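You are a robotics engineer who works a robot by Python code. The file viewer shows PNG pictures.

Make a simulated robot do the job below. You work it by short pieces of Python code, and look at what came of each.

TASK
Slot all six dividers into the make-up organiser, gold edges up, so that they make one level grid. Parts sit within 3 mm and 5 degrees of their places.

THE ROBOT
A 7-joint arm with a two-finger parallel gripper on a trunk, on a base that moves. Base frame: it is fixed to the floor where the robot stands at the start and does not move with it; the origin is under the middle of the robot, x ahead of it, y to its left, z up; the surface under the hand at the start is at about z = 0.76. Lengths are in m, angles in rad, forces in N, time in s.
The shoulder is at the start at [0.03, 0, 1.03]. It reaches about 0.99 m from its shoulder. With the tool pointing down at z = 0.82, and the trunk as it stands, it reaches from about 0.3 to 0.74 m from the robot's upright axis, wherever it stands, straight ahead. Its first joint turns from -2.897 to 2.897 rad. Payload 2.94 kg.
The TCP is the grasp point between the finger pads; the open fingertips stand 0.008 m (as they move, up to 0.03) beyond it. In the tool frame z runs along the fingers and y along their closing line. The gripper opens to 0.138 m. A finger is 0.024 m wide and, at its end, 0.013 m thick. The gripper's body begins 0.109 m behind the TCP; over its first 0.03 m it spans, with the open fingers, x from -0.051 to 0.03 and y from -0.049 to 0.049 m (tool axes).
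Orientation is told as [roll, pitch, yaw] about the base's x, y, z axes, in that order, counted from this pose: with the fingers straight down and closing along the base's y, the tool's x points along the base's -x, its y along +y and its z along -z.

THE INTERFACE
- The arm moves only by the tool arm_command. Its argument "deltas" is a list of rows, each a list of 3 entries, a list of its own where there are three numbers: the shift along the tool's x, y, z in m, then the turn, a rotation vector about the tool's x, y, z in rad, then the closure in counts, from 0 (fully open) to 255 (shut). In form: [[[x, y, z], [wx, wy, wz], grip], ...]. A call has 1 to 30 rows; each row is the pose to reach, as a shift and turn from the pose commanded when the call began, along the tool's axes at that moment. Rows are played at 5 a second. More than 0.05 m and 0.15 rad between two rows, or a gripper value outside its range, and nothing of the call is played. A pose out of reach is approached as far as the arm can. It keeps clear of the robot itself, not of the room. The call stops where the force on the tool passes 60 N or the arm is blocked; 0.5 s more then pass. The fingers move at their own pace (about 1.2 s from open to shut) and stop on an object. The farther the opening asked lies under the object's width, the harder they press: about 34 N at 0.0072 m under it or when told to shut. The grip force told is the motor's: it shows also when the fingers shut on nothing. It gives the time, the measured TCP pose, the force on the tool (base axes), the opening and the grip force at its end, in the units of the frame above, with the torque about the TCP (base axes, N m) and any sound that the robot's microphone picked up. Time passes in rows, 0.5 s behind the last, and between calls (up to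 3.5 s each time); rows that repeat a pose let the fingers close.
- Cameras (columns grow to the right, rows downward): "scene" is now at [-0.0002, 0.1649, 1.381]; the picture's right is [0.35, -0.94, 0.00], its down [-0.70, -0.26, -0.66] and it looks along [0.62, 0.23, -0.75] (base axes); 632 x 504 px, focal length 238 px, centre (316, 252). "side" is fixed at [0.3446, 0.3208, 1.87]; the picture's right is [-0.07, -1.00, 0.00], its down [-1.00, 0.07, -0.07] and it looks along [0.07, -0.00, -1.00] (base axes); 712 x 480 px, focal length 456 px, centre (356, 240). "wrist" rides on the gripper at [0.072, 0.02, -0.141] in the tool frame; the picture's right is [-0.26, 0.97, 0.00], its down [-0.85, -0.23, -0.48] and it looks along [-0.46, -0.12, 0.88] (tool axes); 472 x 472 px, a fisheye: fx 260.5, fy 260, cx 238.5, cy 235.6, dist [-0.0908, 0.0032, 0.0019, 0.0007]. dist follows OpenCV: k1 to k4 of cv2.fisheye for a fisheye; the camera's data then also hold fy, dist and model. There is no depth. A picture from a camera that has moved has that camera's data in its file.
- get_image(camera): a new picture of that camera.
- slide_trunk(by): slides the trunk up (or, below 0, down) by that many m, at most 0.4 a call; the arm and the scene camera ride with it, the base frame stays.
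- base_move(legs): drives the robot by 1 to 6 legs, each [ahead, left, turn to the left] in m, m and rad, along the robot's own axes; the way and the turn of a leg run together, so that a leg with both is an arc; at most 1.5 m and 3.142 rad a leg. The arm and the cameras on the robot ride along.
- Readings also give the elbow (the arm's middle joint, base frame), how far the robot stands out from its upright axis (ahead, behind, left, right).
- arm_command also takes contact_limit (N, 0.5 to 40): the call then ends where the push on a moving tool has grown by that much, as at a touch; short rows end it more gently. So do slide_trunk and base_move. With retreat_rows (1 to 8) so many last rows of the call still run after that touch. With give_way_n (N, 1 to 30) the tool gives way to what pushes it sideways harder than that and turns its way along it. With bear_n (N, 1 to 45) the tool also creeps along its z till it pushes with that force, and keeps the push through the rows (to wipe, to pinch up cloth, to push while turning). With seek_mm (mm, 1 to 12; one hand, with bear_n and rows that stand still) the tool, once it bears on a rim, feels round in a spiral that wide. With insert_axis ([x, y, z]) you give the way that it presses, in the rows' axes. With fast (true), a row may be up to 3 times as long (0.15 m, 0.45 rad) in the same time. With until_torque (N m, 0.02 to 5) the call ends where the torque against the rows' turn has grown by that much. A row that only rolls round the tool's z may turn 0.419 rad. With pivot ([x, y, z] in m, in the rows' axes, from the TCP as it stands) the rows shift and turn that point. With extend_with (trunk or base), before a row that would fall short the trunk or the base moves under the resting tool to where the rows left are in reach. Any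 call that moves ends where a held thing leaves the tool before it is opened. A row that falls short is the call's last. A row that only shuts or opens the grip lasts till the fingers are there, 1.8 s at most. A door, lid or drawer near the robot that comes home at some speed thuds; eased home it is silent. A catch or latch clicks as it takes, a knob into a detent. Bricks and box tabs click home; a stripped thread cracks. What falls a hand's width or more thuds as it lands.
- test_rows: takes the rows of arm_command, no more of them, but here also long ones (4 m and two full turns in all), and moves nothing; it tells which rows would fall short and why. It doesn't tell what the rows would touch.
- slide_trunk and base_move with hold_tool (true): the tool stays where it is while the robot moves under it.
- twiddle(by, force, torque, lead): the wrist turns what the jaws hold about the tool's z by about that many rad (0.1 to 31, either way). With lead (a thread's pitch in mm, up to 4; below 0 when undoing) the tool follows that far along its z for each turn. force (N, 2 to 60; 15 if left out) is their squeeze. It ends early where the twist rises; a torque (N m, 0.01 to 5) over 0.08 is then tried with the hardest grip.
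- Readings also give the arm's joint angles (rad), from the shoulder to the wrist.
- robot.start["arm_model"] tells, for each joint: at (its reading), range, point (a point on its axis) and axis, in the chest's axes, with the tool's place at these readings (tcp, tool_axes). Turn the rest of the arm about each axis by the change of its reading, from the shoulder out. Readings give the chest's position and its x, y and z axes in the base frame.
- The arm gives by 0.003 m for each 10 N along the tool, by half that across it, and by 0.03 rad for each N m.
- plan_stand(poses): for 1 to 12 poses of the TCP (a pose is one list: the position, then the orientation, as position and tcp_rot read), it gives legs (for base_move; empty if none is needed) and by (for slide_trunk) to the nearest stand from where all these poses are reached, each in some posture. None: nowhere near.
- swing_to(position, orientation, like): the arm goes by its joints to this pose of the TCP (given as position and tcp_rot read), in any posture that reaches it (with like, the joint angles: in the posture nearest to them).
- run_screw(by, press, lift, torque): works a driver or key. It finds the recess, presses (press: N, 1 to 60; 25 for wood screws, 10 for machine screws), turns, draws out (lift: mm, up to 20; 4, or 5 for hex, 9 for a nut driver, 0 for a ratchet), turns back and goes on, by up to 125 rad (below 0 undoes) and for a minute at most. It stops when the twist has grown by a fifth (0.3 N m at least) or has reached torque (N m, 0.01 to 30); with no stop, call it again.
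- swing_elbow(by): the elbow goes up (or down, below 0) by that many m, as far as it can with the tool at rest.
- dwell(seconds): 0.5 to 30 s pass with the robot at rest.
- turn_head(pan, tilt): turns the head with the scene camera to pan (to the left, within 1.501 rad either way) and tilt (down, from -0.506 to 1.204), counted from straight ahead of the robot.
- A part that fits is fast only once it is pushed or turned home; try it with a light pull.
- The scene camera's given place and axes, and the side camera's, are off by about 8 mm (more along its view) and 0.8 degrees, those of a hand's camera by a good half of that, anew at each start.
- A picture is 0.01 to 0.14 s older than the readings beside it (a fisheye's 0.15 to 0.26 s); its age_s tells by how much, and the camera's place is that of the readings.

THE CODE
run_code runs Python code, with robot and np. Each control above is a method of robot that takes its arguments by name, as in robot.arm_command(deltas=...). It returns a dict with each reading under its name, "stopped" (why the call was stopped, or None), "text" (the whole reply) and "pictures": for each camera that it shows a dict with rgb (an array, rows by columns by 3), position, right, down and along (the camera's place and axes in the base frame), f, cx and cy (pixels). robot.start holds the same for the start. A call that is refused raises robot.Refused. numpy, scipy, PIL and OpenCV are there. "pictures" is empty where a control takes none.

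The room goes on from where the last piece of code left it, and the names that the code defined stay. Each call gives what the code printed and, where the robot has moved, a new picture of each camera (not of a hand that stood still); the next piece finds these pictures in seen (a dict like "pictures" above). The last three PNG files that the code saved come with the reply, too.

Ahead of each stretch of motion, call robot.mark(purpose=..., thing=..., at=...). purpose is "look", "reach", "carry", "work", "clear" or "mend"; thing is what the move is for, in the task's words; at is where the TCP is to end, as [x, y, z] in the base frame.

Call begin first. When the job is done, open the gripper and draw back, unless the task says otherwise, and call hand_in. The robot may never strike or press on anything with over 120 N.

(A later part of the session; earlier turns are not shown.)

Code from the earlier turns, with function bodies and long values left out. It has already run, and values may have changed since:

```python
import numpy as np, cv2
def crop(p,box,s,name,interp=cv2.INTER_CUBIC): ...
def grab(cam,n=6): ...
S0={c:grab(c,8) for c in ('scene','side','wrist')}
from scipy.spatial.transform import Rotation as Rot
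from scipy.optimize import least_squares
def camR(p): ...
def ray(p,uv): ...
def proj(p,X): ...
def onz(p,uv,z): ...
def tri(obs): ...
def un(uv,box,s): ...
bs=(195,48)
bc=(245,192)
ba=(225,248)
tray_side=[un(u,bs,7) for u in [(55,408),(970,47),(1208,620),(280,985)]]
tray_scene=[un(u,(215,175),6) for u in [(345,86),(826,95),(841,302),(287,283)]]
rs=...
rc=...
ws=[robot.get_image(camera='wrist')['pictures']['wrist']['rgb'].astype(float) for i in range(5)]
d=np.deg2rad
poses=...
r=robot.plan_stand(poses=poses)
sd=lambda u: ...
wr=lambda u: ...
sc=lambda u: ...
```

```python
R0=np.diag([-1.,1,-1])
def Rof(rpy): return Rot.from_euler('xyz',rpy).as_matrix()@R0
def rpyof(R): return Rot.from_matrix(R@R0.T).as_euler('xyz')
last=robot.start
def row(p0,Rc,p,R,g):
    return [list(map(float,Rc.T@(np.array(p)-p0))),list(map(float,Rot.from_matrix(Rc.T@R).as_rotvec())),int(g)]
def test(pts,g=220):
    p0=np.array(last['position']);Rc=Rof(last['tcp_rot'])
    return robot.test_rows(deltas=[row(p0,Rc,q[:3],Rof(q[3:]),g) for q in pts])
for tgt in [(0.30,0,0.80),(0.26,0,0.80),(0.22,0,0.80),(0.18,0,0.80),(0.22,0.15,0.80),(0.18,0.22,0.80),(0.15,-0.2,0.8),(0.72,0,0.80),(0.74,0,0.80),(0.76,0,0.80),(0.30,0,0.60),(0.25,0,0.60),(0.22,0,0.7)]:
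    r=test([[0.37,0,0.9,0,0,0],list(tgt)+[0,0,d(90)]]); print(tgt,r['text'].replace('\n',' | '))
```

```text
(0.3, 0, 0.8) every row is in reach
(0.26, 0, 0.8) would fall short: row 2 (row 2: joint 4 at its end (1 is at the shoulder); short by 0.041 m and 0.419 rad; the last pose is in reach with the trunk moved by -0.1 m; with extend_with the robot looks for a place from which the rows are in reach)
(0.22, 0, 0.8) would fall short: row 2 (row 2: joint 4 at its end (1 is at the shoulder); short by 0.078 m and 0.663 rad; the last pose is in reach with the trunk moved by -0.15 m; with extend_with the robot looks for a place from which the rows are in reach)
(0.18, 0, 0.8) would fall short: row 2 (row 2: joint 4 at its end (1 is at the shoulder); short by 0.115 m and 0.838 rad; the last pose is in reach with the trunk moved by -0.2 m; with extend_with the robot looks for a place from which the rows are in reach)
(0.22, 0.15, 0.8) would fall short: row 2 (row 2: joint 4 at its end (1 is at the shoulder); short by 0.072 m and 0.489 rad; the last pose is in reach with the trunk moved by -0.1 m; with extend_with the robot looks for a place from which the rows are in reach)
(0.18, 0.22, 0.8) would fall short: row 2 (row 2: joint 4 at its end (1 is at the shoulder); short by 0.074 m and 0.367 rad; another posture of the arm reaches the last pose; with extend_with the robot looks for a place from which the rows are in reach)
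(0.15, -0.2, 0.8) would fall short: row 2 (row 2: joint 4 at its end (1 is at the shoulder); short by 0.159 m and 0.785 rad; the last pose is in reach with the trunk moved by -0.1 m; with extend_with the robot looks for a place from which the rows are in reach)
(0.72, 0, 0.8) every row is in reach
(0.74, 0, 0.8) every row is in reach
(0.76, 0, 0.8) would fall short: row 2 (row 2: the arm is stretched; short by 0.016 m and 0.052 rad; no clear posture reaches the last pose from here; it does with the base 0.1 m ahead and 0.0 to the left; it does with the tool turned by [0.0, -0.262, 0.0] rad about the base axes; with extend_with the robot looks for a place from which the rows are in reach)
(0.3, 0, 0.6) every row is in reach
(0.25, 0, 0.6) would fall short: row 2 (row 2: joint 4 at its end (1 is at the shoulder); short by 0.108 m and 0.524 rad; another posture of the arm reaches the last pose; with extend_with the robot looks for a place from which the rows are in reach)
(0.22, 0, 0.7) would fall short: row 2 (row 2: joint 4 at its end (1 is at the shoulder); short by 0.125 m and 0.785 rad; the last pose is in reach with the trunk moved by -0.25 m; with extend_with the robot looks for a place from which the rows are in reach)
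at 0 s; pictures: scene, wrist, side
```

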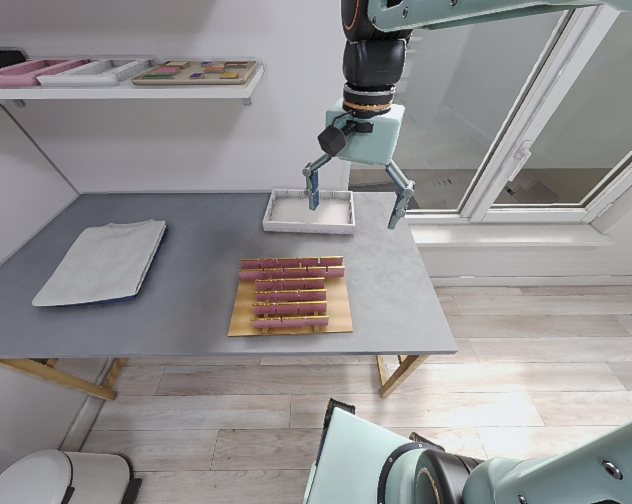

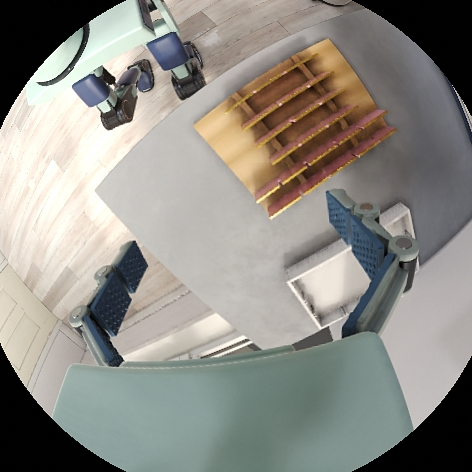

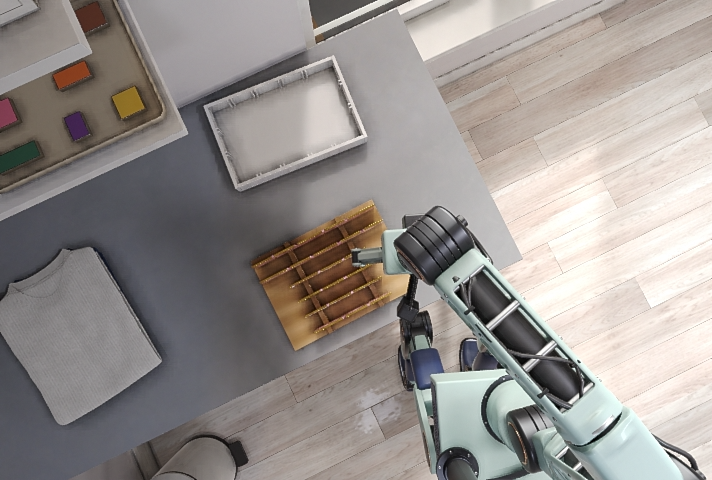

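```python
import re
def short(t): return re.sub(r'; (the last pose|with extend|no clear|another posture).*','',t.replace('\n',' | '))
for z in (0.85,0.75,0.68,0.6,0.5,0.42):
  for y in (0.0,0.14):
    for pit in (0.6,):
        r=test([[0.37,y,0.9,0,0,0],[0.35,y,z,0,pit,0],[0.05,y,z,0,pit,0]],255); print(z,y,pit,short(r['text']))
```

```text
0.85 0.0 0.6 would fall short: row 3 (row 3: joint 4 at its end (1 is at the shoulder); short by 0.094 m and 0.0 rad
0.85 0.14 0.6 would fall short: row 3 (row 3: the arm would meet the robot's body; short by 0.07 m and 0.0 rad
0.75 0.0 0.6 would fall short: row 3 (row 3: joint 4 at its end (1 is at the shoulder); short by 0.092 m and 0.0 rad
0.75 0.14 0.6 would fall short: row 3 (row 3: the arm would meet the robot's body; short by 0.068 m and 0.0 rad
0.68 0.0 0.6 would fall short: row 3 (row 3: the arm would meet the robot's body; short by 0.069 m and 0.0 rad
0.68 0.14 0.6 would fall short: row 3 (row 3: the arm would meet the robot's body; short by 0.069 m and 0.0 rad
0.6 0.0 0.6 would fall short: row 3 (row 3: the arm would meet the robot's body; short by 0.123 m and 0.0 rad
0.6 0.14 0.6 would fall short: row 3 (row 3: the arm would meet the robot's body; short by 0.124 m and 0.0 rad
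0.5 0.0 0.6 would fall short: row 3 (row 3: the arm would meet the robot's body; short by 0.177 m and 0.0 rad
0.5 0.14 0.6 would fall short: row 3 (row 3: the arm would meet the robot's body; short by 0.178 m and 0.0 rad
0.42 0.0 0.6 would fall short: row 3 (row 3: the arm would meet the robot's body; short by 0.246 m and 0.0 rad
0.42 0.14 0.6 would fall short: row 3 (row 3: the arm would meet the robot's body; short by 0.249 m and 0.0 rad
at 0 s; pictures: scene, wrist, side
```

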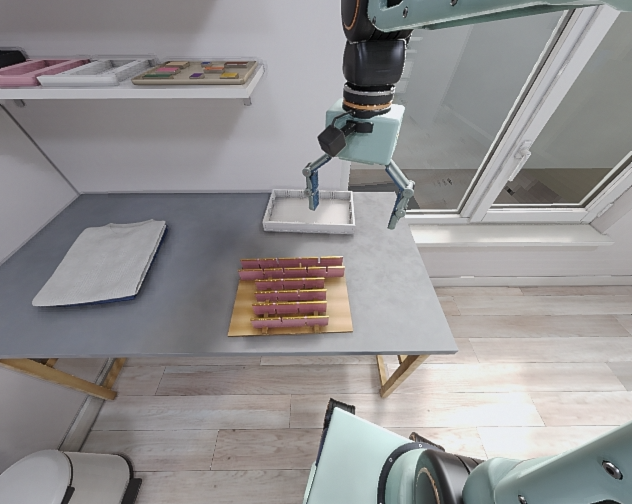

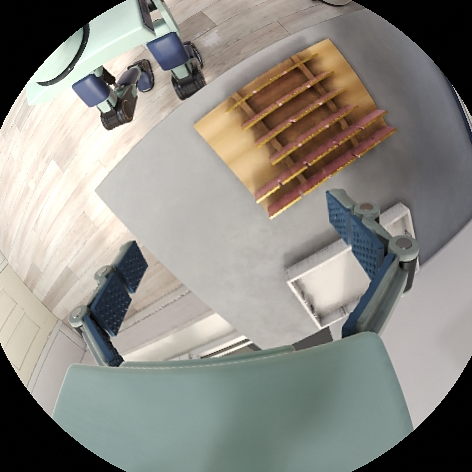

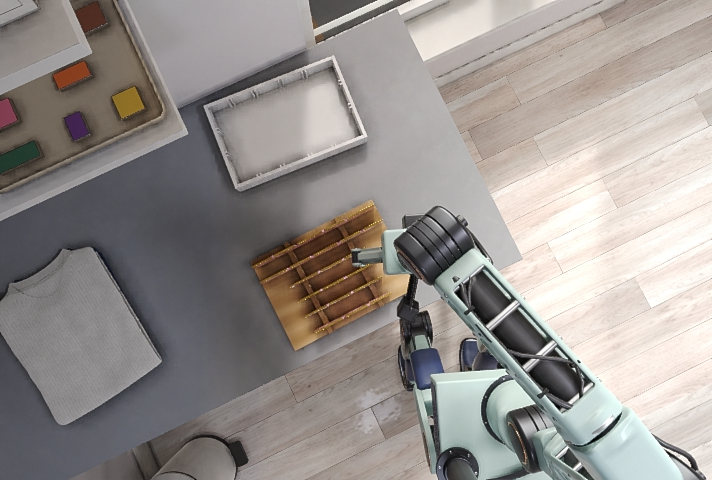

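```python
crop(S0['wrist'],(270,180,440,350),6,'a.png',cv2.INTER_LANCZOS4)
crop(S0['scene'],(255,90,425,245),7,'b.png',cv2.INTER_LANCZOS4)
print('shelf corner',tri([(S0['side'],np.array([187,133.])),(S0['scene'],np.array([251,93.]))]))
w5=lambda u:un(u,(180,25),5); s7=lambda u:un(u,bc,7); c9=lambda u:un(u,ba,9); t7=lambda u:un(u,bs,7); c6=lambda u:un(u,(215,175),6); w4=lambda u:un(u,(180,25),4)
pts={
'boardNL':dict(side=s7((352,1112)),scene=c9((24,793)),wrist=w5((742,66))),
'boardNR':dict(scene=c9((1152,748)),wrist=w5((66,503))),
'AL':dict(side=s7((48,525)),scene=c9((135,106)),wrist=w5((1084,521))),
'AR':dict(side=s7((905,88)),scene=c9((1062,76)),wrist=w5((449,968))),
'BL':dict(side=s7((105,638)),scene=c9((115,205)),wrist=w5((1040,433))),
'BR':dict(side=s7((968,192)),scene=c9((1080,168)),wrist=w5((384,888))),
'2L':dict(side=s7((312,668)),scene=c9((270,291)),wrist=w5((890,404))),
'2R':dict(scene=c9((897,272)),wrist=w5((461,696))),
'3L':dict(side=s7((370,772)),scene=c9((262,402)),wrist=w5((829,319))),
'3R':dict(scene=c9((917,375)),wrist=w5((386,611))),
'4L':dict(side=s7((418,880)),scene=c9((245,512)),wrist=w5((769,233))),
'4R':dict(side=s7((955,595)),scene=c9((920,483)),wrist=w5((316,528))),
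'5L':dict(side=s7((485,988)),scene=c9((228,645)),wrist=w5((691,144))),
'5R':dict(side=s7((1025,705)),scene=c9((937,615)),wrist=w5((229,441))),
'2a':dict(side=s7((518,560)),scene=c9((513,286)),wrist=w5((736,507))),
'2b':dict(side=s7((686,471)),scene=c9((707,277)),wrist=w5((599,599))),
'3a':dict(side=s7((535,686)),scene=c9((459,393)),wrist=w5((703,393))),
'4a':dict(side=s7((581,792)),scene=c9((442,500)),wrist=w5((643,306))),
'4b':dict(side=s7((750,703)),scene=c9((655,492)),wrist=w5((501,397))),
'5b':dict(side=s7((863,789)),scene=c9((724,624)),wrist=w5((373,334))),
'tFL':dict(side=t7((55,408)),scene=c6((345,86))),
'tFR':dict(side=t7((970,47)),scene=c6((826,95)),wrist=w4((562,1215))),
'tNR':dict(side=t7((1208,620)),scene=c6((841,302)),wrist=w4((426,1028))),
'tNL':dict(side=t7((280,985)),scene=c6((287,283)),wrist=w4((918,735))),
'tabC':dict(side=sd((577,268)),scene=sc((624,152)),wrist=np.array([95,190.])),
}
def adj(p,x):
    q=dict(p); R=Rot.from_rotvec(x[3:6]).as_matrix()@camR(p); q['position']=p['position']+x[:3]; q['right'],q['down'],q['along']=R.T; return q
names=list(pts); cams=['side','scene','wrist']
X0=np.array([tri([(S0[c],u) for c,u in pts[n].items()])[0] for n in names])
sig={'side':(.006,.009),'scene':(.006,.009),'wrist':(.003,.005)}
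def res(x):
    C={c:adj(S0[c],x[6*i:6*i+6]) for i,c in enumerate(cams)}; X=x[18:].reshape(-1,3); r=[]
    for n,Xi in zip(names,X):
        for c,u in pts[n].items(): r+=list((proj(C[c],Xi)[0]-u)/0.4)
    for i,c in enumerate(cams): r+=list(x[6*i:6*i+3]/sig[c][0])+list(x[6*i+3:6*i+6]/sig[c][1])
    zz=[X[names.index(n),2] for n in ('AL','AR','BL','BR','2L','2R','3L','3R','4L','4R','5L','5R')]
    r+=list((np.array(zz)-np.mean(zz))/.001)
    zz=[X[names.index(n),2] for n in ('tFL','tFR','tNR','tNL')]
    r+=list((np.array(zz)-np.mean(zz))/.001)
    return np.array(r)
s=least_squares(res,np.r_[np.zeros(18),X0.ravel()],loss='soft_l1'); print(s.cost,s.x[:18].reshape(3,6))
cov=np.linalg.inv(s.jac.T@s.jac); sdv=np.sqrt(np.diag(cov))[18:].reshape(-1,3)
XB=dict(zip(names,s.x[18:].reshape(-1,3)))
for n,e in zip(names,sdv): print(n,XB[n],e)
C0={c:adj(S0[c],s.x[6*i:6*i+6]) for i,c in enumerate(cams)}
zt=XB['tabC'][2]
print(onz(C0['side'],[(522,260),(397,10),(100,449),sd((0,547))],zt))
print(onz(C0['scene'],[sc((0,155)),sc((624,152)),(0,355)],zt))
```

```text
shelf corner (array([0.5695, 0.5522, 1.2042]), [array([ 3.2, -2. ]), array([-2.3, -0.2])])
21.020823003716416 [[ 0.0037 -0.0024  0.0031 -0.0067  0.0006  0.0023]
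 [ 0.0128 -0.0059 -0.0097  0.0036 -0.0014  0.0078]
 [-0.0031  0.0019  0.0006  0.0002 -0.005  -0.0048]]
boardNL [0.1651 0.4732 0.7482] [0.0057 0.0049 0.0082]
boardNR [0.2975 0.1643 0.7485] [0.0053 0.0042 0.0083]
AL [0.3742 0.5565 0.7963] [0.0055 0.0055 0.0073]
AR [0.5028 0.2573 0.7963] [0.0059 0.0042 0.0073]
BL [0.3357 0.5398 0.7964] [0.0054 0.0054 0.0073]
BR [0.4653 0.2402 0.7962] [0.0057 0.0041 0.0073]
2L [0.3209 0.4709 0.7967] [0.0053 0.0048 0.0073]
2R [0.4015 0.2843 0.7965] [0.0054 0.004  0.0073]
3L [0.2853 0.4535 0.7964] [0.0053 0.0046 0.0073]
3R [0.3655 0.2664 0.7966] [0.0053 0.004  0.0073]
4L [0.2493 0.4392 0.7963] [0.0053 0.0046 0.0073]
4R [0.3305 0.2518 0.7965] [0.0052 0.0039 0.0073]
5L [0.2109 0.4198 0.7964] [0.0054 0.0044 0.0073]
5R [0.2921 0.2323 0.7964] [0.0052 0.0039 0.0073]
2a [0.3527 0.3991 0.7955] [0.0053 0.0044 0.0077]
2b [0.3778 0.3408 0.7962] [0.0053 0.0041 0.0078]
3a [0.3094 0.3963 0.7967] [0.0052 0.0043 0.0076]
4a [0.2736 0.3831 0.7975] [0.0052 0.0042 0.0076]
4b [0.299  0.3246 0.7974] [0.0052 0.004  0.0076]
5b [0.2673 0.2888 0.7964] [0.0052 0.0039 0.0076]
tFL [0.7745 0.6571 0.7829] [0.0086 0.0072 0.008 ]
tFR [0.8828 0.3304 0.7829] [0.0095 0.0053 0.008 ]
tNR [0.6729 0.2614 0.7835] [0.0072 0.0046 0.0079]
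tNL [0.5664 0.5894 0.7833] [0.0065 0.0061 0.0079]
tabC [ 0.349  -0.1049  0.7376] [0.0058 0.0063 0.0083]
[[ 0.346  -0.1045  0.7376]
 [ 1.0123  0.1583  0.7376]
 [-0.0375  0.9571  0.7376]
 [ 0.1539  0.3891  0.7376]]
[[ 0.1531  0.3995  0.7376]
 [ 0.3487 -0.1048  0.7376]
 [-0.0853  0.9971  0.7376]]
at 0 s; pictures: a.png, b.png
```

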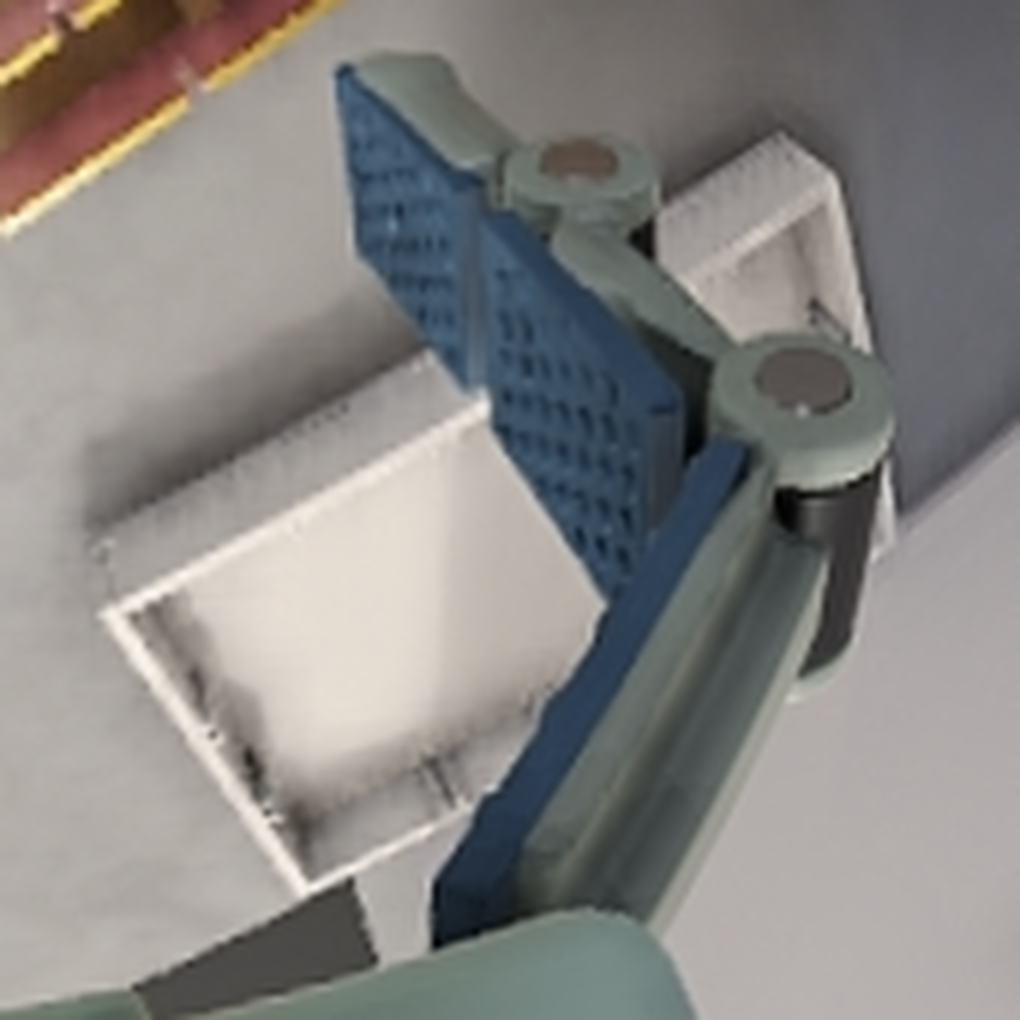

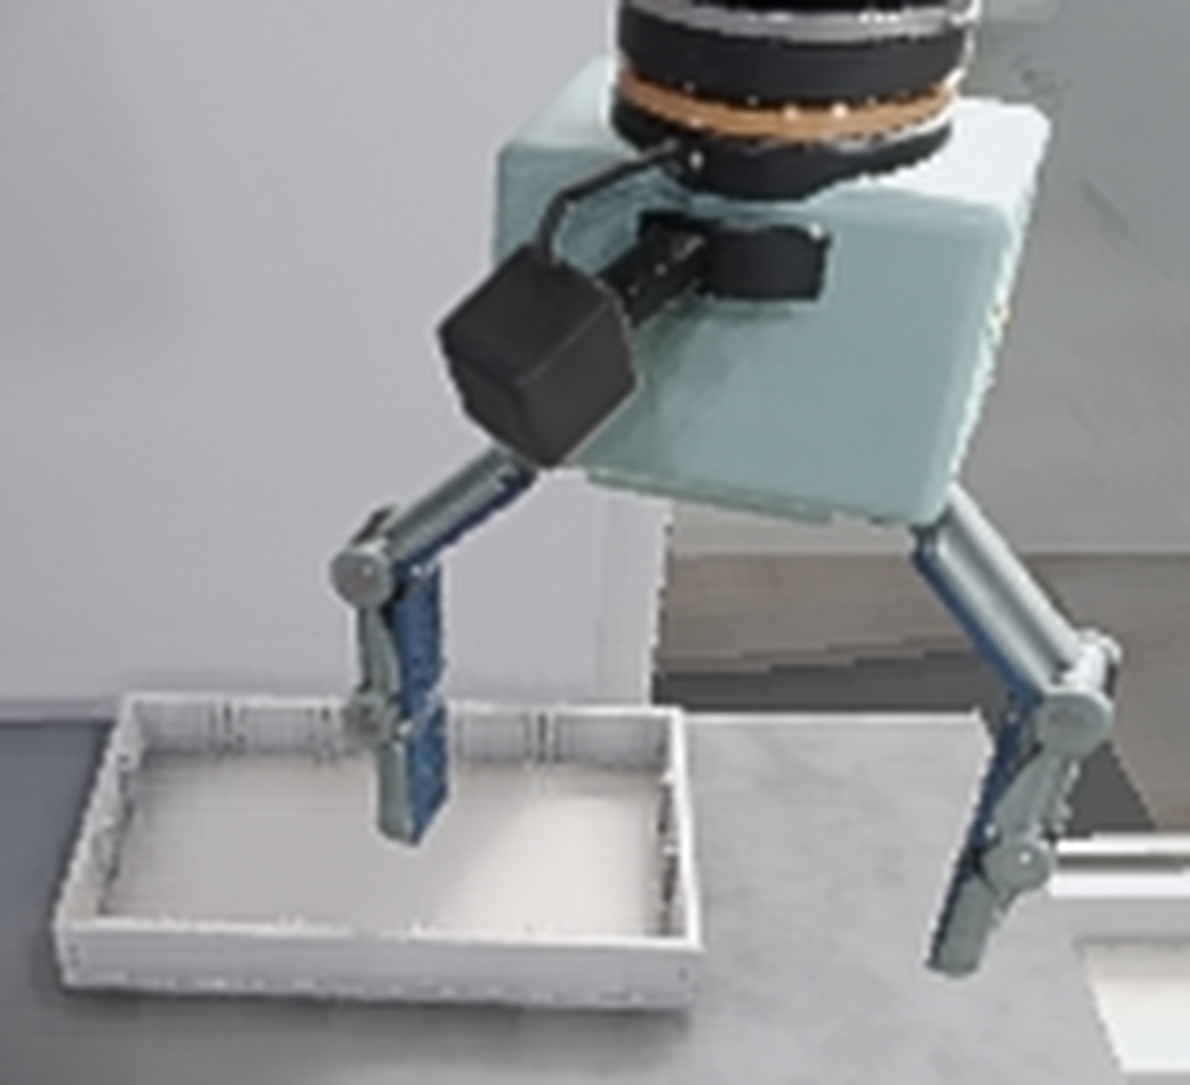

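```python
crop(S0['scene'],(190,45,290,125),10,'a.png',cv2.INTER_LANCZOS4)
crop(S0['side'],(110,0,250,170),6,'b.png',cv2.INTER_LANCZOS4)
```

```text
at 0 s; pictures: a.png, b.png
```

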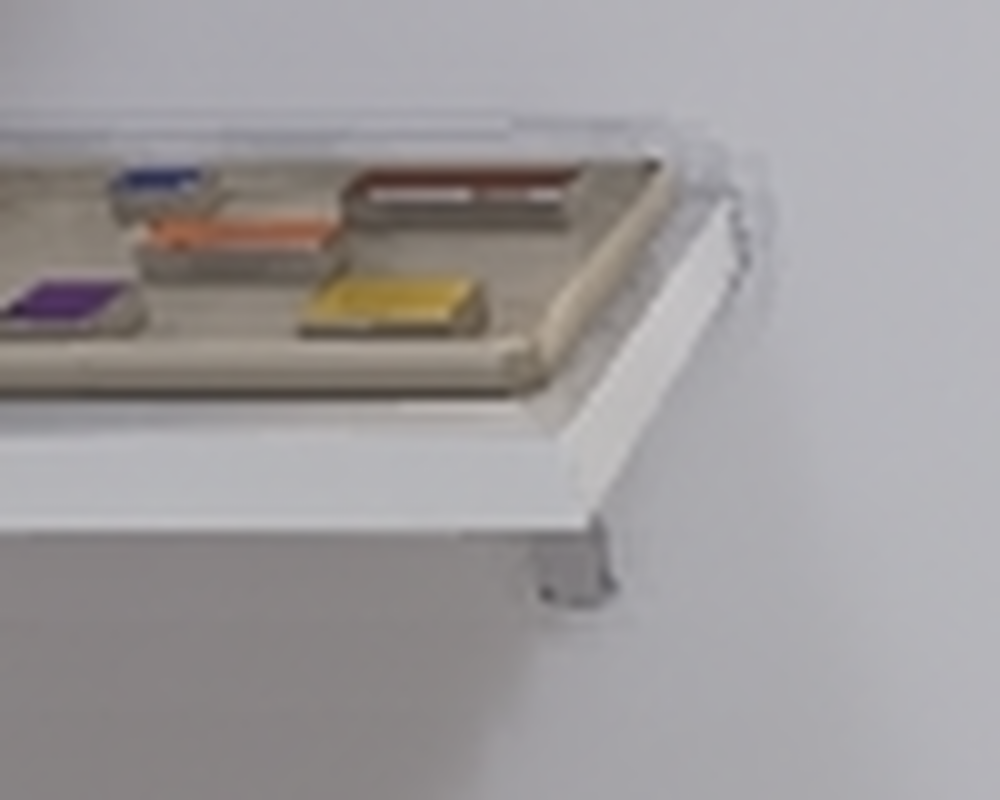

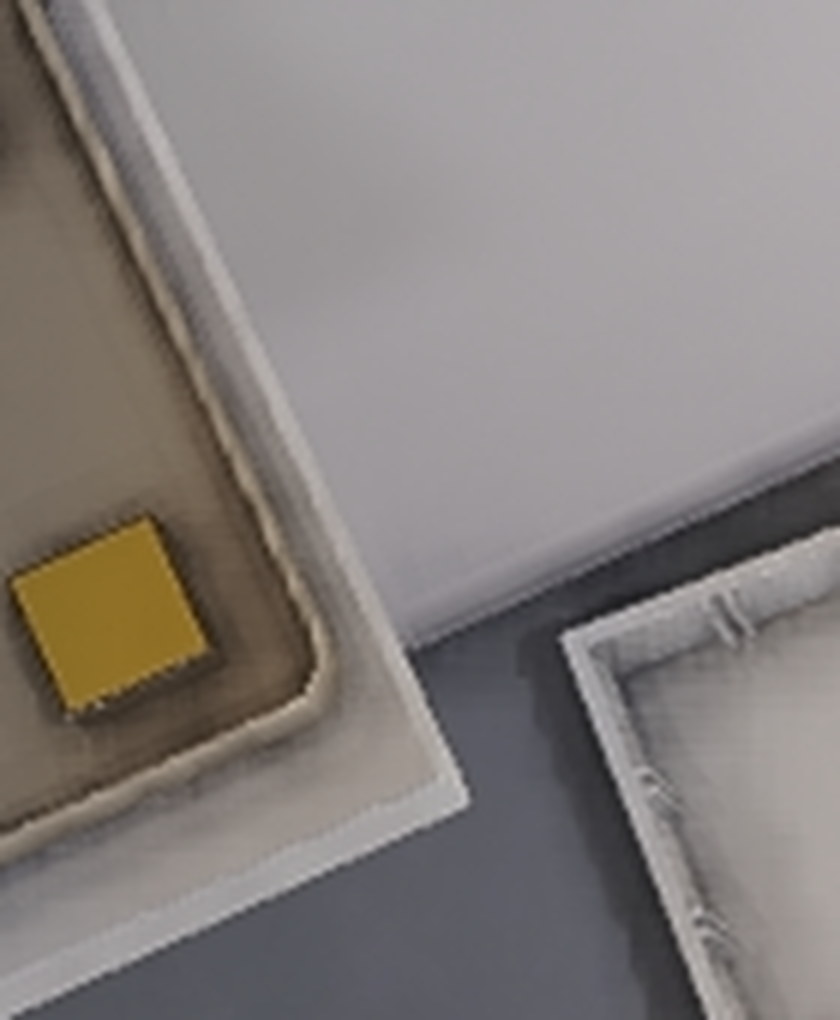

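```python
H=d(21.4); U=np.array([np.cos(H),np.sin(H),0]); V=np.array([-np.sin(H),np.cos(H),0]); O=np.array([0.348,-0.105,0])
def uv(X): X=np.array(X)-O; return np.array([X@U,X@V,X[...,2]]).T
def W(u,v,z): return O+u*U+v*V+np.array([0,0,z])
lo=tri([(C0['side'],un((470,802),(110,0),6)),(C0['scene'],un((590,530),(190,45),10))]);hi=tri([(C0['side'],un((440,770),(110,0),6)),(C0['scene'],un((557,437),(190,45),10))])
print(lo,uv(lo[0]));print(hi,uv(hi[0]))
dd=ray(C0['scene'],un((600,600),(190,45),10))[0]; p0=C0['scene']['position']; t=(0.715-uv(p0)[0])/(dd@U); print('bracket',uv(p0+t*dd))
for n in XB: print(n,uv(XB[n]))
print(uv(np.zeros(3)),W(-0.135,0.375,0))
```

```text
(array([0.5761, 0.554 , 1.1874]), [array([ 1. , -0.7]), array([-0.8, -0. ])]) [0.4529 0.5304 1.1874]
(array([0.5774, 0.5566, 1.2061]), [array([-0.2,  0.2]), array([0.2, 0. ])]) [0.4549 0.5323 1.2061]
bracket [0.715  0.5924 1.0941]
boardNL [0.0407 0.605  0.7482]
boardNR [0.0512 0.2691 0.7485]
AL [0.2658 0.6063 0.7963]
AR [0.2763 0.2808 0.7963]
BL [0.2238 0.6048 0.7964]
BR [0.2352 0.2786 0.7962]
2L [0.1849 0.5461 0.7967]
2R [0.1918 0.343  0.7965]
3L [0.1454 0.5429 0.7964]
3R [0.1518 0.3394 0.7966]
4L [0.1066 0.5427 0.7963]
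4R [0.1139 0.3386 0.7965]
5L [0.0639 0.5387 0.7964]
5R [0.071  0.3344 0.7964]
2a [0.1883 0.4677 0.7955]
2b [0.1904 0.4042 0.7962]
3a [0.1469 0.4808 0.7967]
4a [0.1088 0.4815 0.7975]
4b [0.1111 0.4178 0.7974]
5b [0.0686 0.396  0.7964]
tFL [0.6752 0.554  0.7829]
tFR [0.6568 0.2103 0.7829]
tNR [0.4362 0.2226 0.7835]
tNL [0.4567 0.5668 0.7833]
tabC [ 0.001  -0.0002  0.7376]
[-0.2857  0.2247  0.    ] [0.0855 0.1949 0.    ]
at 0 s; pictures: none, as the robot has not moved
```

```python
LOG=[]
def show(r):
    global last
    last=r
    print('t',r['t'],'stopped',r['stopped'],'\n pos',np.array(r['position']),'uv',uv(np.array(r['position'])),'rpy deg',np.rad2deg(r['tcp_rot']).round(2),'\n F',r['ft_force'],'M',r['moment'],'open',r['opening'],'grip',r['finger_force'],'\n q',r['joint angles'],'elbow uv',uv(np.array(r['elbow'])),'\n chest',r['chest position'],uv(np.array(r['chest position'])),'base',r['robot x, y, heading'])
    known=('t:','position','tcp_rot','ft_force','moment','opening','finger_force','joint angles','elbow','trunk travel','robot x','stands out','chest','head pan')
    for l in r['text'].split('\n'):
        if not l.startswith(known): print(' >',l)
th=H; M=np.array([[np.sin(th),-(1-np.cos(th))],[1-np.cos(th),np.sin(th)]])/th
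leg=np.linalg.solve(M,W(-0.25,0.378,0)[:2]); print(leg)
robot.mark(purpose='reach',thing='first long divider (stand square at the table)',at=list(map(float,W(-0.25+0.3666,0.378+0.232,1.0965))))
r=robot.base_move(legs=[[float(leg[0]),float(leg[1]),float(th)]]); show(r); print(r['text'])
```

```text
[0.0067 0.1581]
t 2.1 stopped None 
 pos [0.2332 0.502  1.0961] uv [0.1146 0.607  1.0961] rpy deg [ 0.06 -0.06 21.43] 
 F [0.4, -0.9, -0.2] M [0.03, -0.04, 0.05] open 0.1378 grip 0.0 
 q [-0.199, 0.068, 0.429, 1.66, -0.03, 1.421, 0.632] elbow uv [-0.169   0.3986  1.3865] 
 chest [-0.0205, 0.1532, 1.0308] [-0.2489  0.3749  1.0308] base [-0.0225, 0.1563, 0.371]
t: 2.1
position: [0.2332, 0.502, 1.0961]
tcp_rot: [0.001, -0.001, 0.374]
ft_force: [0.4, -0.9, -0.2]
moment: [0.03, -0.04, 0.05]
opening: 0.1378
finger_force: 0.0
joint angles: [-0.199, 0.068, 0.429, 1.66, -0.03, 1.421, 0.632]
elbow: [0.0452, 0.2044, 1.3865]
trunk travel left (down, up): [-0.25, 0.204]
robot x, y, heading: [-0.0225, 0.1563, 0.371]
stands out: [0.416, 0.283, 0.325, 0.283]
chest position: [-0.0205, 0.1532, 1.0308]
chest axes: [[0.9308, 0.3654, 0.0001], [-0.3654, 0.9308, 0.0], [-0.0001, -0.0001, 1.0]]
head pan, tilt: [0.358, 0.848]
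at 2 s; pictures: scene, wrist, side
```

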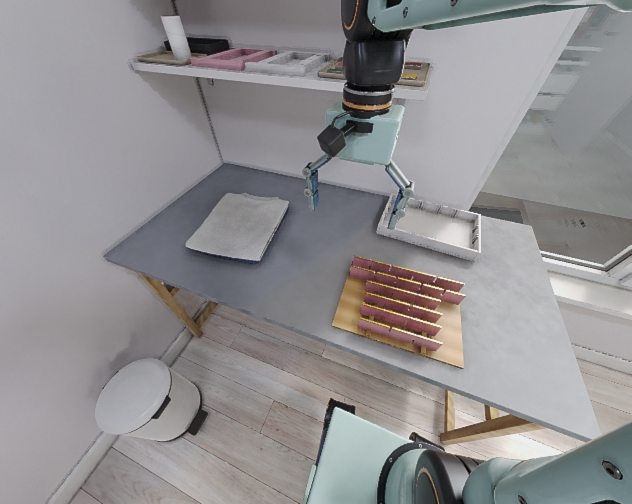

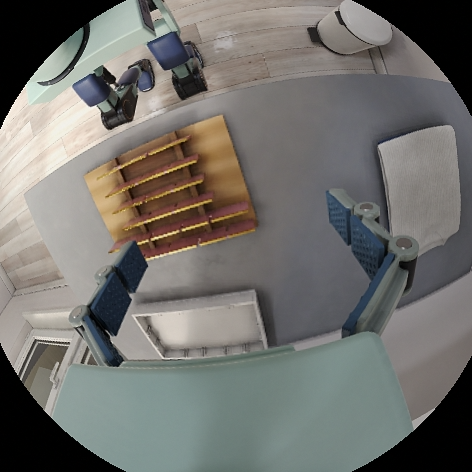

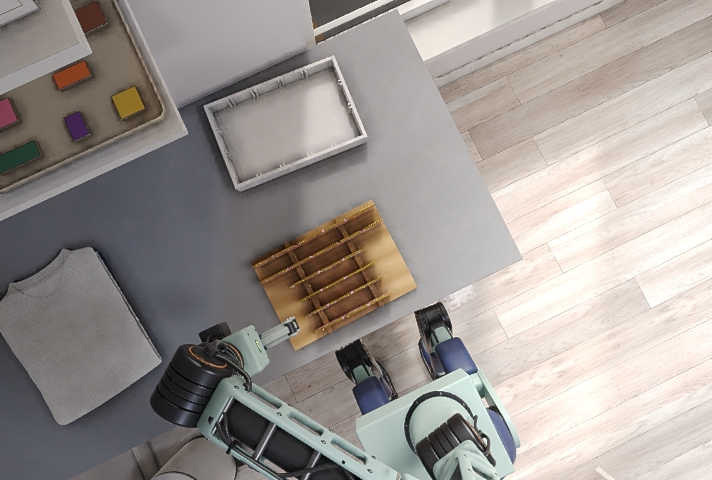

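```python
VIEWS={}
def keep(name,n=3,cams=('wrist','scene','side')):
    VIEWS[name]={c:grab(c,n) for c in cams}; VIEWS[name]['r']={k:v for k,v in last.items() if k!='pictures'}
    return VIEWS[name]
VIEWS['start']=dict(S0); VIEWS['start']['r']={k:v for k,v in robot.start.items() if k!='pictures'}
v=keep('v1')
crop(v['side'],(320,270,540,480),5,'a.png',cv2.INTER_LANCZOS4)
crop(v['wrist'],(70,100,290,370),5,'b.png',cv2.INTER_LANCZOS4)
crop(v['scene'],(320,180,500,380),6,'c.png',cv2.INTER_LANCZOS4)
for z in (0.82,0.87): print(uv(onz(C0['side'],[(356,420),(461,369),(427,393)],z)))
print(uv(onz(C0['side'],[(300,367),(400,319),(470,285)],0.7376)))
```

```text
[[-0.1516  0.5316  0.82  ]
 [-0.1521  0.2673  0.82  ]
 [-0.1669  0.3607  0.82  ]]
[[-0.1371  0.5251  0.87  ]
 [-0.1376  0.2733  0.87  ]
 [-0.1517  0.3623  0.87  ]]
[[-0.002   0.6119  0.7376]
 [-0.0023  0.3399  0.7376]
 [-0.0016  0.1463  0.7376]]
at 2 s; pictures: a.png, b.png, c.png
```

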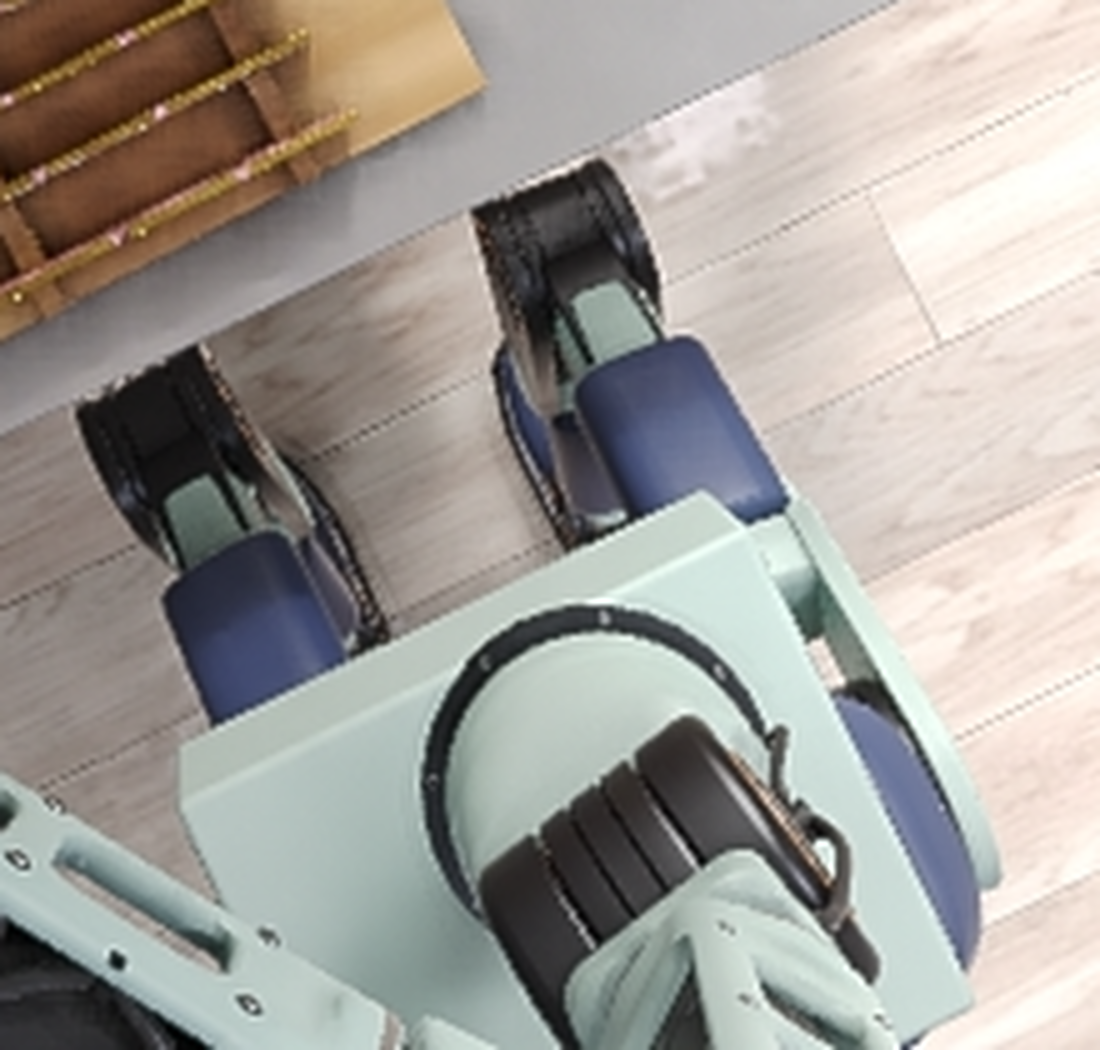

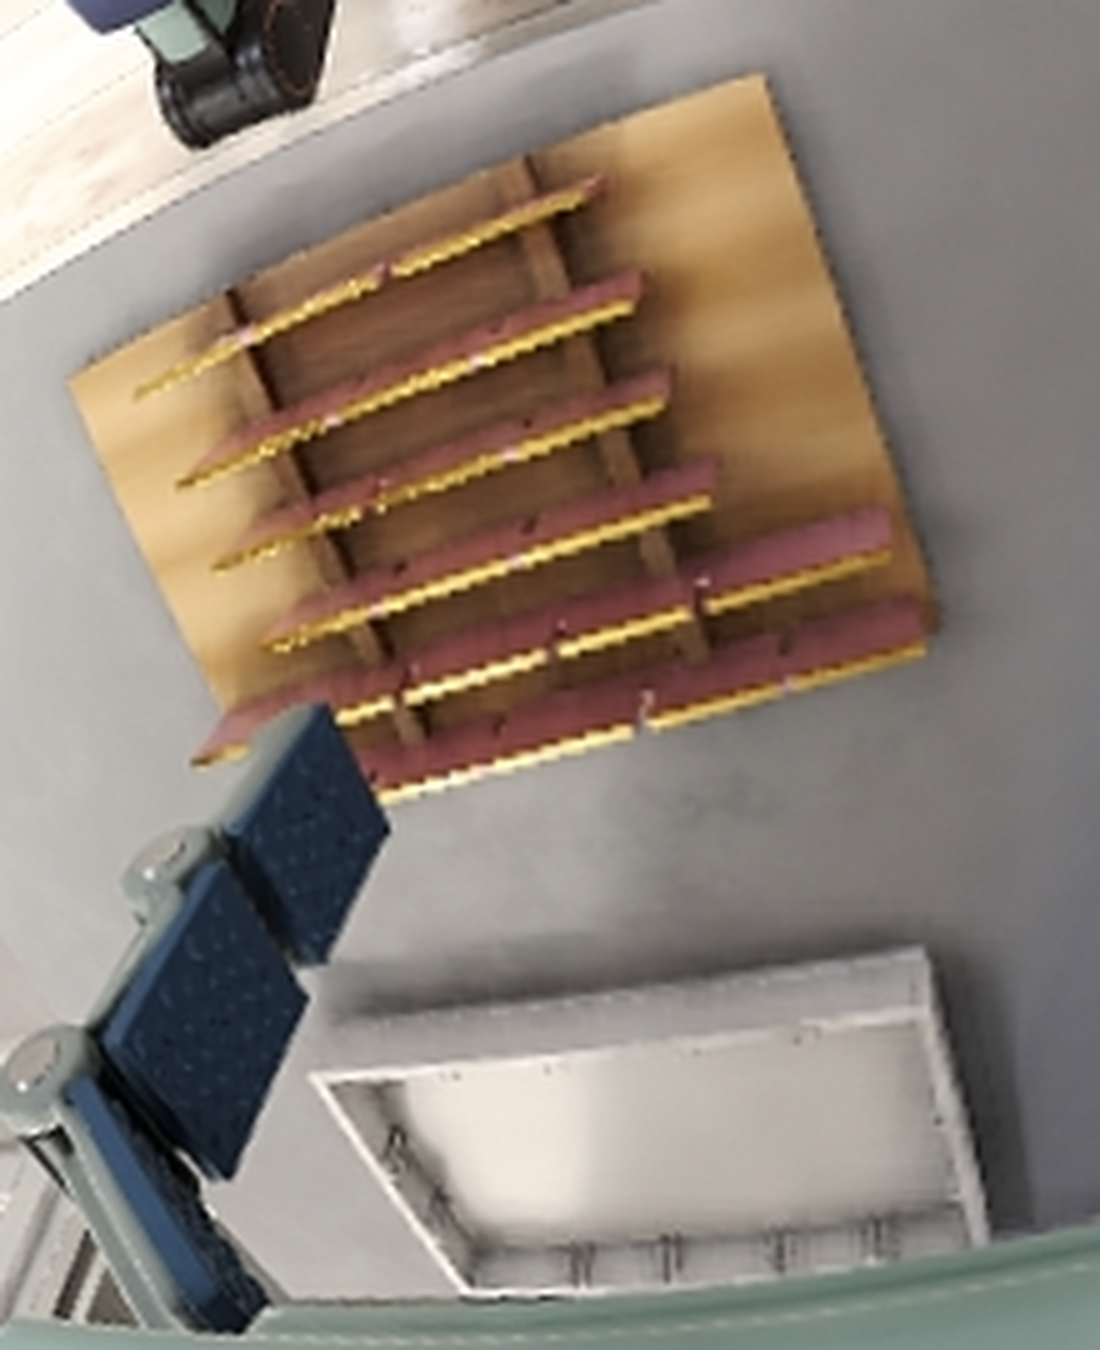

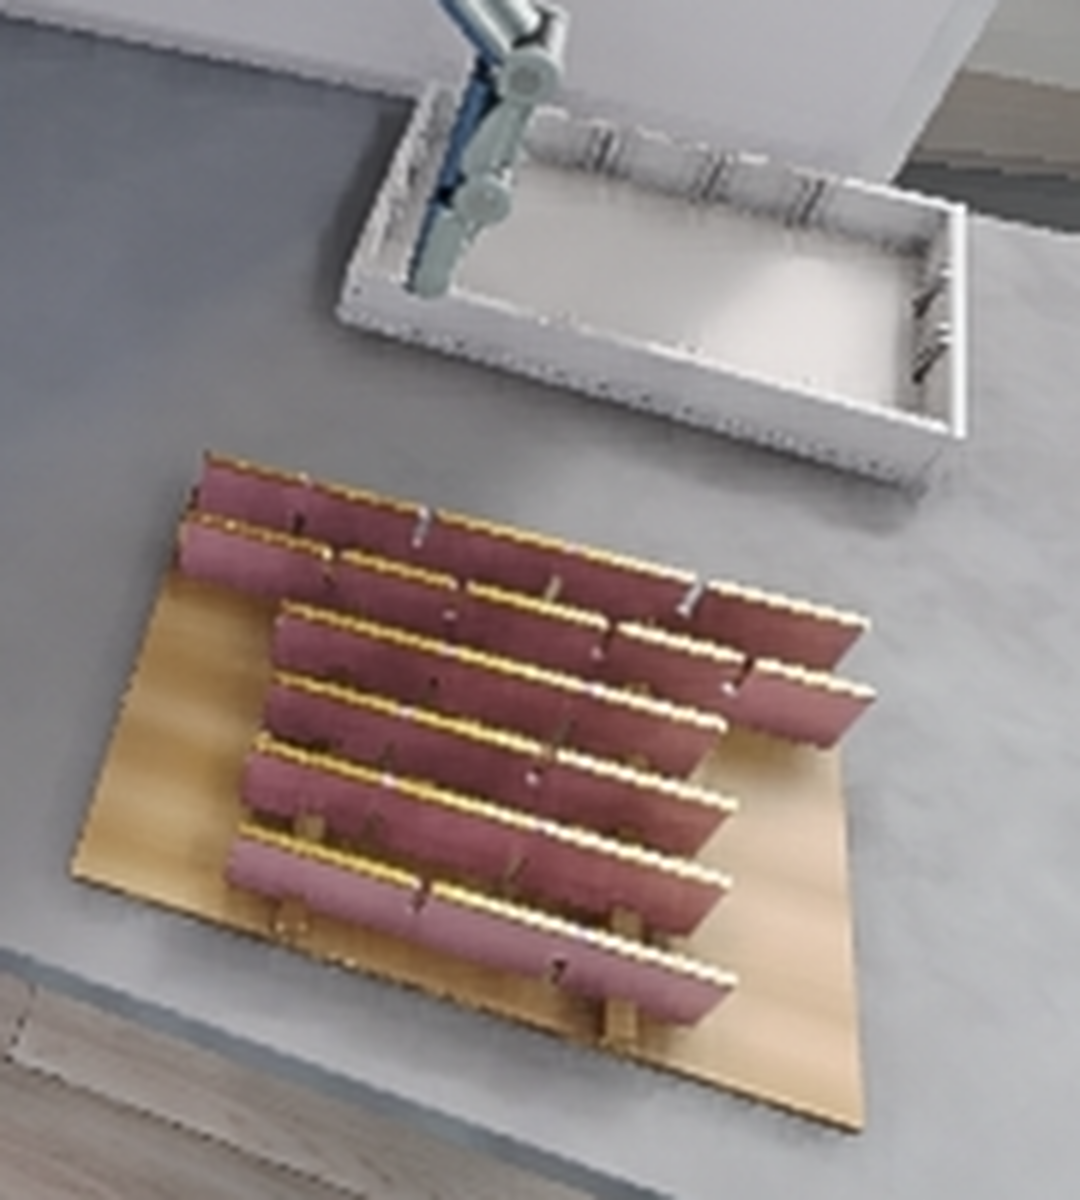

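```python
OBS=[]  # (view,cam,name,uv,sigma)
for n in pts:
    for c,u in pts[n].items(): OBS.append(('start',c,n,np.array(u,float),0.4 if n!='tabC' else 0.7))
def add(view,cam,box,s,dct,sg=0.4):
    global OBS
    OBS=[o for o in OBS if not(o[0]==view and o[1]==cam and o[2] in dct)]
    for n,u in dct.items(): OBS.append((view,cam,n,un(u,box,s),sg))
add('v1','wrist',(70,100),5,{'boardNL':(765,73),'boardNR':(66,381),'5L':(596,192),'5R':(134,397),'4L':(634,303),'4R':(177,487),'3L':(666,401),'3R':(212,568),'2L':(711,499),'2R':(262,647),'BL':(889,552),'BR':(192,768),'AL':(927,649),'5b':(243,337),'4a':(477,361),'4b':(331,420),'3a':(510,455),'2a':(516,562),'2b':(377,609),'tNR':(306,1075),'tNL':(936,1005),'tFR':(462,1296)})
add('v1','scene',(320,180),6,{'boardNL':(71,874),'boardNR':(864,1130),'AL':(205,456),'AR':(870,625),'BL':(186,517),'BR':(877,692),'2L':(279,605),'2R':(727,723),'3L':(270,679),'3R':(738,803),'4L':(250,740),'4R':(733,882),'5L':(233,826),'5R':(738,979),'2a':(450,650),'2b':(594,688),'3a':(405,712),'4a':(388,778),'4b':(547,826),'tNR':(966,435),'tFR':(966,204)})
add('v1','side',(320,270),5,{'boardNR':(486,86)})
def adjc(p,x,e=None):
    q=dict(p); Rn=camR(p); R=Rn@Rot.from_rotvec(x[3:6]).as_matrix(); q['position']=p['position']+Rn@x[:3]
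    if e is not None: q['position']=q['position']+e[:3]; R=Rot.from_rotvec(e[3:]).as_matrix()@R
    q['right'],q['down'],q['along']=R.T; return q
def BA(verbose=True):
    global XB,DX
    names=sorted({o[2] for o in OBS}); names=[n for n in names if sum(o[2]==n for o in OBS)>1]
    obs=[o for o in OBS if o[2] in names]
    X0=np.array([tri([(VIEWS[o[0]][o[1]],o[3]) for o in obs if o[2]==n])[0] for n in names])
    groups={}
    for o in obs: groups.setdefault((o[0],o[1]),[]).append(o)
    G=[(k,np.array([names.index(o[2]) for o in g]),np.array([o[3] for o in g]),np.array([o[4] for o in g])) for k,g in groups.items()]
    def res(x):
        X=x[18:].reshape(-1,3); r=[]
        for (vw,c),idx,u,sg in G:
            i=cams.index(c); r+=list(((proj(adjc(VIEWS[vw][c],x[6*i:6*i+6]),X[idx])-u)/sg[:,None]).ravel())
        for i,c in enumerate(cams): r+=list(x[6*i:6*i+3]/sig[c][0])+list(x[6*i+3:6*i+6]/sig[c][1])
        for grp in (('AL','AR','BL','BR','2L','2R','3L','3R','4L','4R','5L','5R'),('tFL','tFR','tNR','tNL')):
            zz=[X[names.index(n),2] for n in grp if n in names]; r+=list((np.array(zz)-np.mean(zz))/.0005)
        return np.array(r)
    s=least_squares(res,np.r_[np.zeros(18),X0.ravel()],loss='soft_l1',x_scale=0.01)
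    cov=np.linalg.inv(s.jac.T@s.jac); sdv=np.sqrt(np.diag(cov))
    XB=dict(zip(names,s.x[18:].reshape(-1,3))); DX={c:s.x[6*i:6*i+6] for i,c in enumerate(cams)}
    print('cost',s.cost,len(s.fun)); print(s.x[:18].reshape(3,6),'\n',sdv[:18].reshape(3,6))
    if verbose:
        for n,e in zip(names,sdv[18:].reshape(-1,3)): print(n,uv(XB[n]),e)
    for o in obs:
        e=proj(adjc(VIEWS[o[0]][o[1]],DX[o[1]]),XB[o[2]])[0]-o[3]
        if np.hypot(*e)>1: print('big',o[:3],e)
BA()
```

```text
cost 56.10366764594753 264
[[ 0.0033 -0.0061  0.0092 -0.0033  0.0046 -0.0003]
 [ 0.009  -0.0058  0.0183  0.0059 -0.0078 -0.002 ]
 [ 0.0015 -0.001  -0.0038 -0.0039  0.004   0.0077]] 
 [[0.0052 0.0065 0.0053 0.0061 0.005  0.0039]
 [0.0024 0.0036 0.0044 0.004  0.0035 0.0029]
 [0.0029 0.0029 0.0055 0.004  0.003  0.0035]]
2L [0.1848 0.544  0.8101] [0.0046 0.0035 0.0064]
2R [0.1911 0.3457 0.81  ] [0.0048 0.0032 0.0064]
2a [0.1875 0.4667 0.8104] [0.0047 0.0033 0.0065]
2b [0.1894 0.4048 0.8108] [0.0047 0.0032 0.0065]
3L [0.1457 0.5404 0.8101] [0.0044 0.0033 0.0064]
3R [0.1517 0.3411 0.8103] [0.0046 0.0031 0.0064]
3a [0.1474 0.4799 0.8106] [0.0044 0.0032 0.0065]
4L [0.1084 0.5404 0.8101] [0.0042 0.0032 0.0064]
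4R [0.1147 0.341  0.8101] [0.0043 0.0029 0.0064]
4a [0.1104 0.4808 0.8116] [0.0042 0.0031 0.0065]
4b [0.1123 0.4182 0.8113] [0.0043 0.003  0.0065]
5L [0.0665 0.5374 0.8098] [0.004  0.0031 0.0064]
5R [0.0731 0.3373 0.81  ] [0.0041 0.0028 0.0064]
5b [0.0704 0.3969 0.8118] [0.0041 0.0028 0.0067]
AL [0.2638 0.6028 0.81  ] [0.0051 0.004  0.0064]
AR [0.2731 0.2846 0.81  ] [0.0054 0.0035 0.0064]
BL [0.2224 0.6006 0.8101] [0.0048 0.0038 0.0064]
BR [0.2332 0.2824 0.8101] [0.0051 0.0033 0.0064]
boardNL [0.0441 0.602  0.7617] [0.004  0.0032 0.0069]
boardNR [0.054  0.2732 0.763 ] [0.0042 0.0027 0.0069]
tFL [0.6614 0.5498 0.8003] [0.0078 0.0056 0.0066]
tFR [0.6417 0.2153 0.8002] [0.0081 0.0049 0.0066]
tNL [0.4491 0.5631 0.8003] [0.0062 0.0046 0.0066]
tNR [0.4278 0.2283 0.8004] [0.0064 0.004  0.0066]
tabC [0.0043 0.0102 0.7508] [0.0047 0.0038 0.0083]
big ('start', 'wrist', 'tFR') [-0.5103  1.2511]
big ('v1', 'wrist', '5L') [-1.3295 -0.0135]
big ('v1', 'scene', '4b') [-1.2191 -0.3397]
at 2 s; pictures: none, as the robot has not moved
```

```python
robot.mark(purpose='reach',thing='first long divider (step up to the table)',at=list(map(float,np.array(last['position'])+0.118*U)))
r=robot.base_move(legs=[[0.118,0.0,0.0]]); show(r)
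v=keep('v2')
crop(v['side'],(290,220,520,450),4,'a.png',cv2.INTER_LANCZOS4)
crop(v['wrist'],(60,50,290,340),4,'b.png',cv2.INTER_LANCZOS4)
crop(v['scene'],(330,200,560,450),5,'c.png',cv2.INTER_LANCZOS4)
```

```text
t 3.5 stopped None 
 pos [0.3423 0.546  1.0959] uv [0.2322 0.6082 1.0959] rpy deg [ 0.06 -0.06 21.43] 
 F [-0.6, 0.5, 0.0] M [0.0, 0.03, 0.0] open 0.1378 grip 0.1 
 q [-0.199, 0.068, 0.429, 1.66, -0.028, 1.421, 0.632] elbow uv [-0.0517  0.4014  1.3886] 
 chest [0.0883, 0.1956, 1.0302] [-0.1321  0.3746  1.0302] base [0.0882, 0.1938, 0.374]
at 4 s; pictures: scene, wrist, side, a.png, b.png, c.png
```

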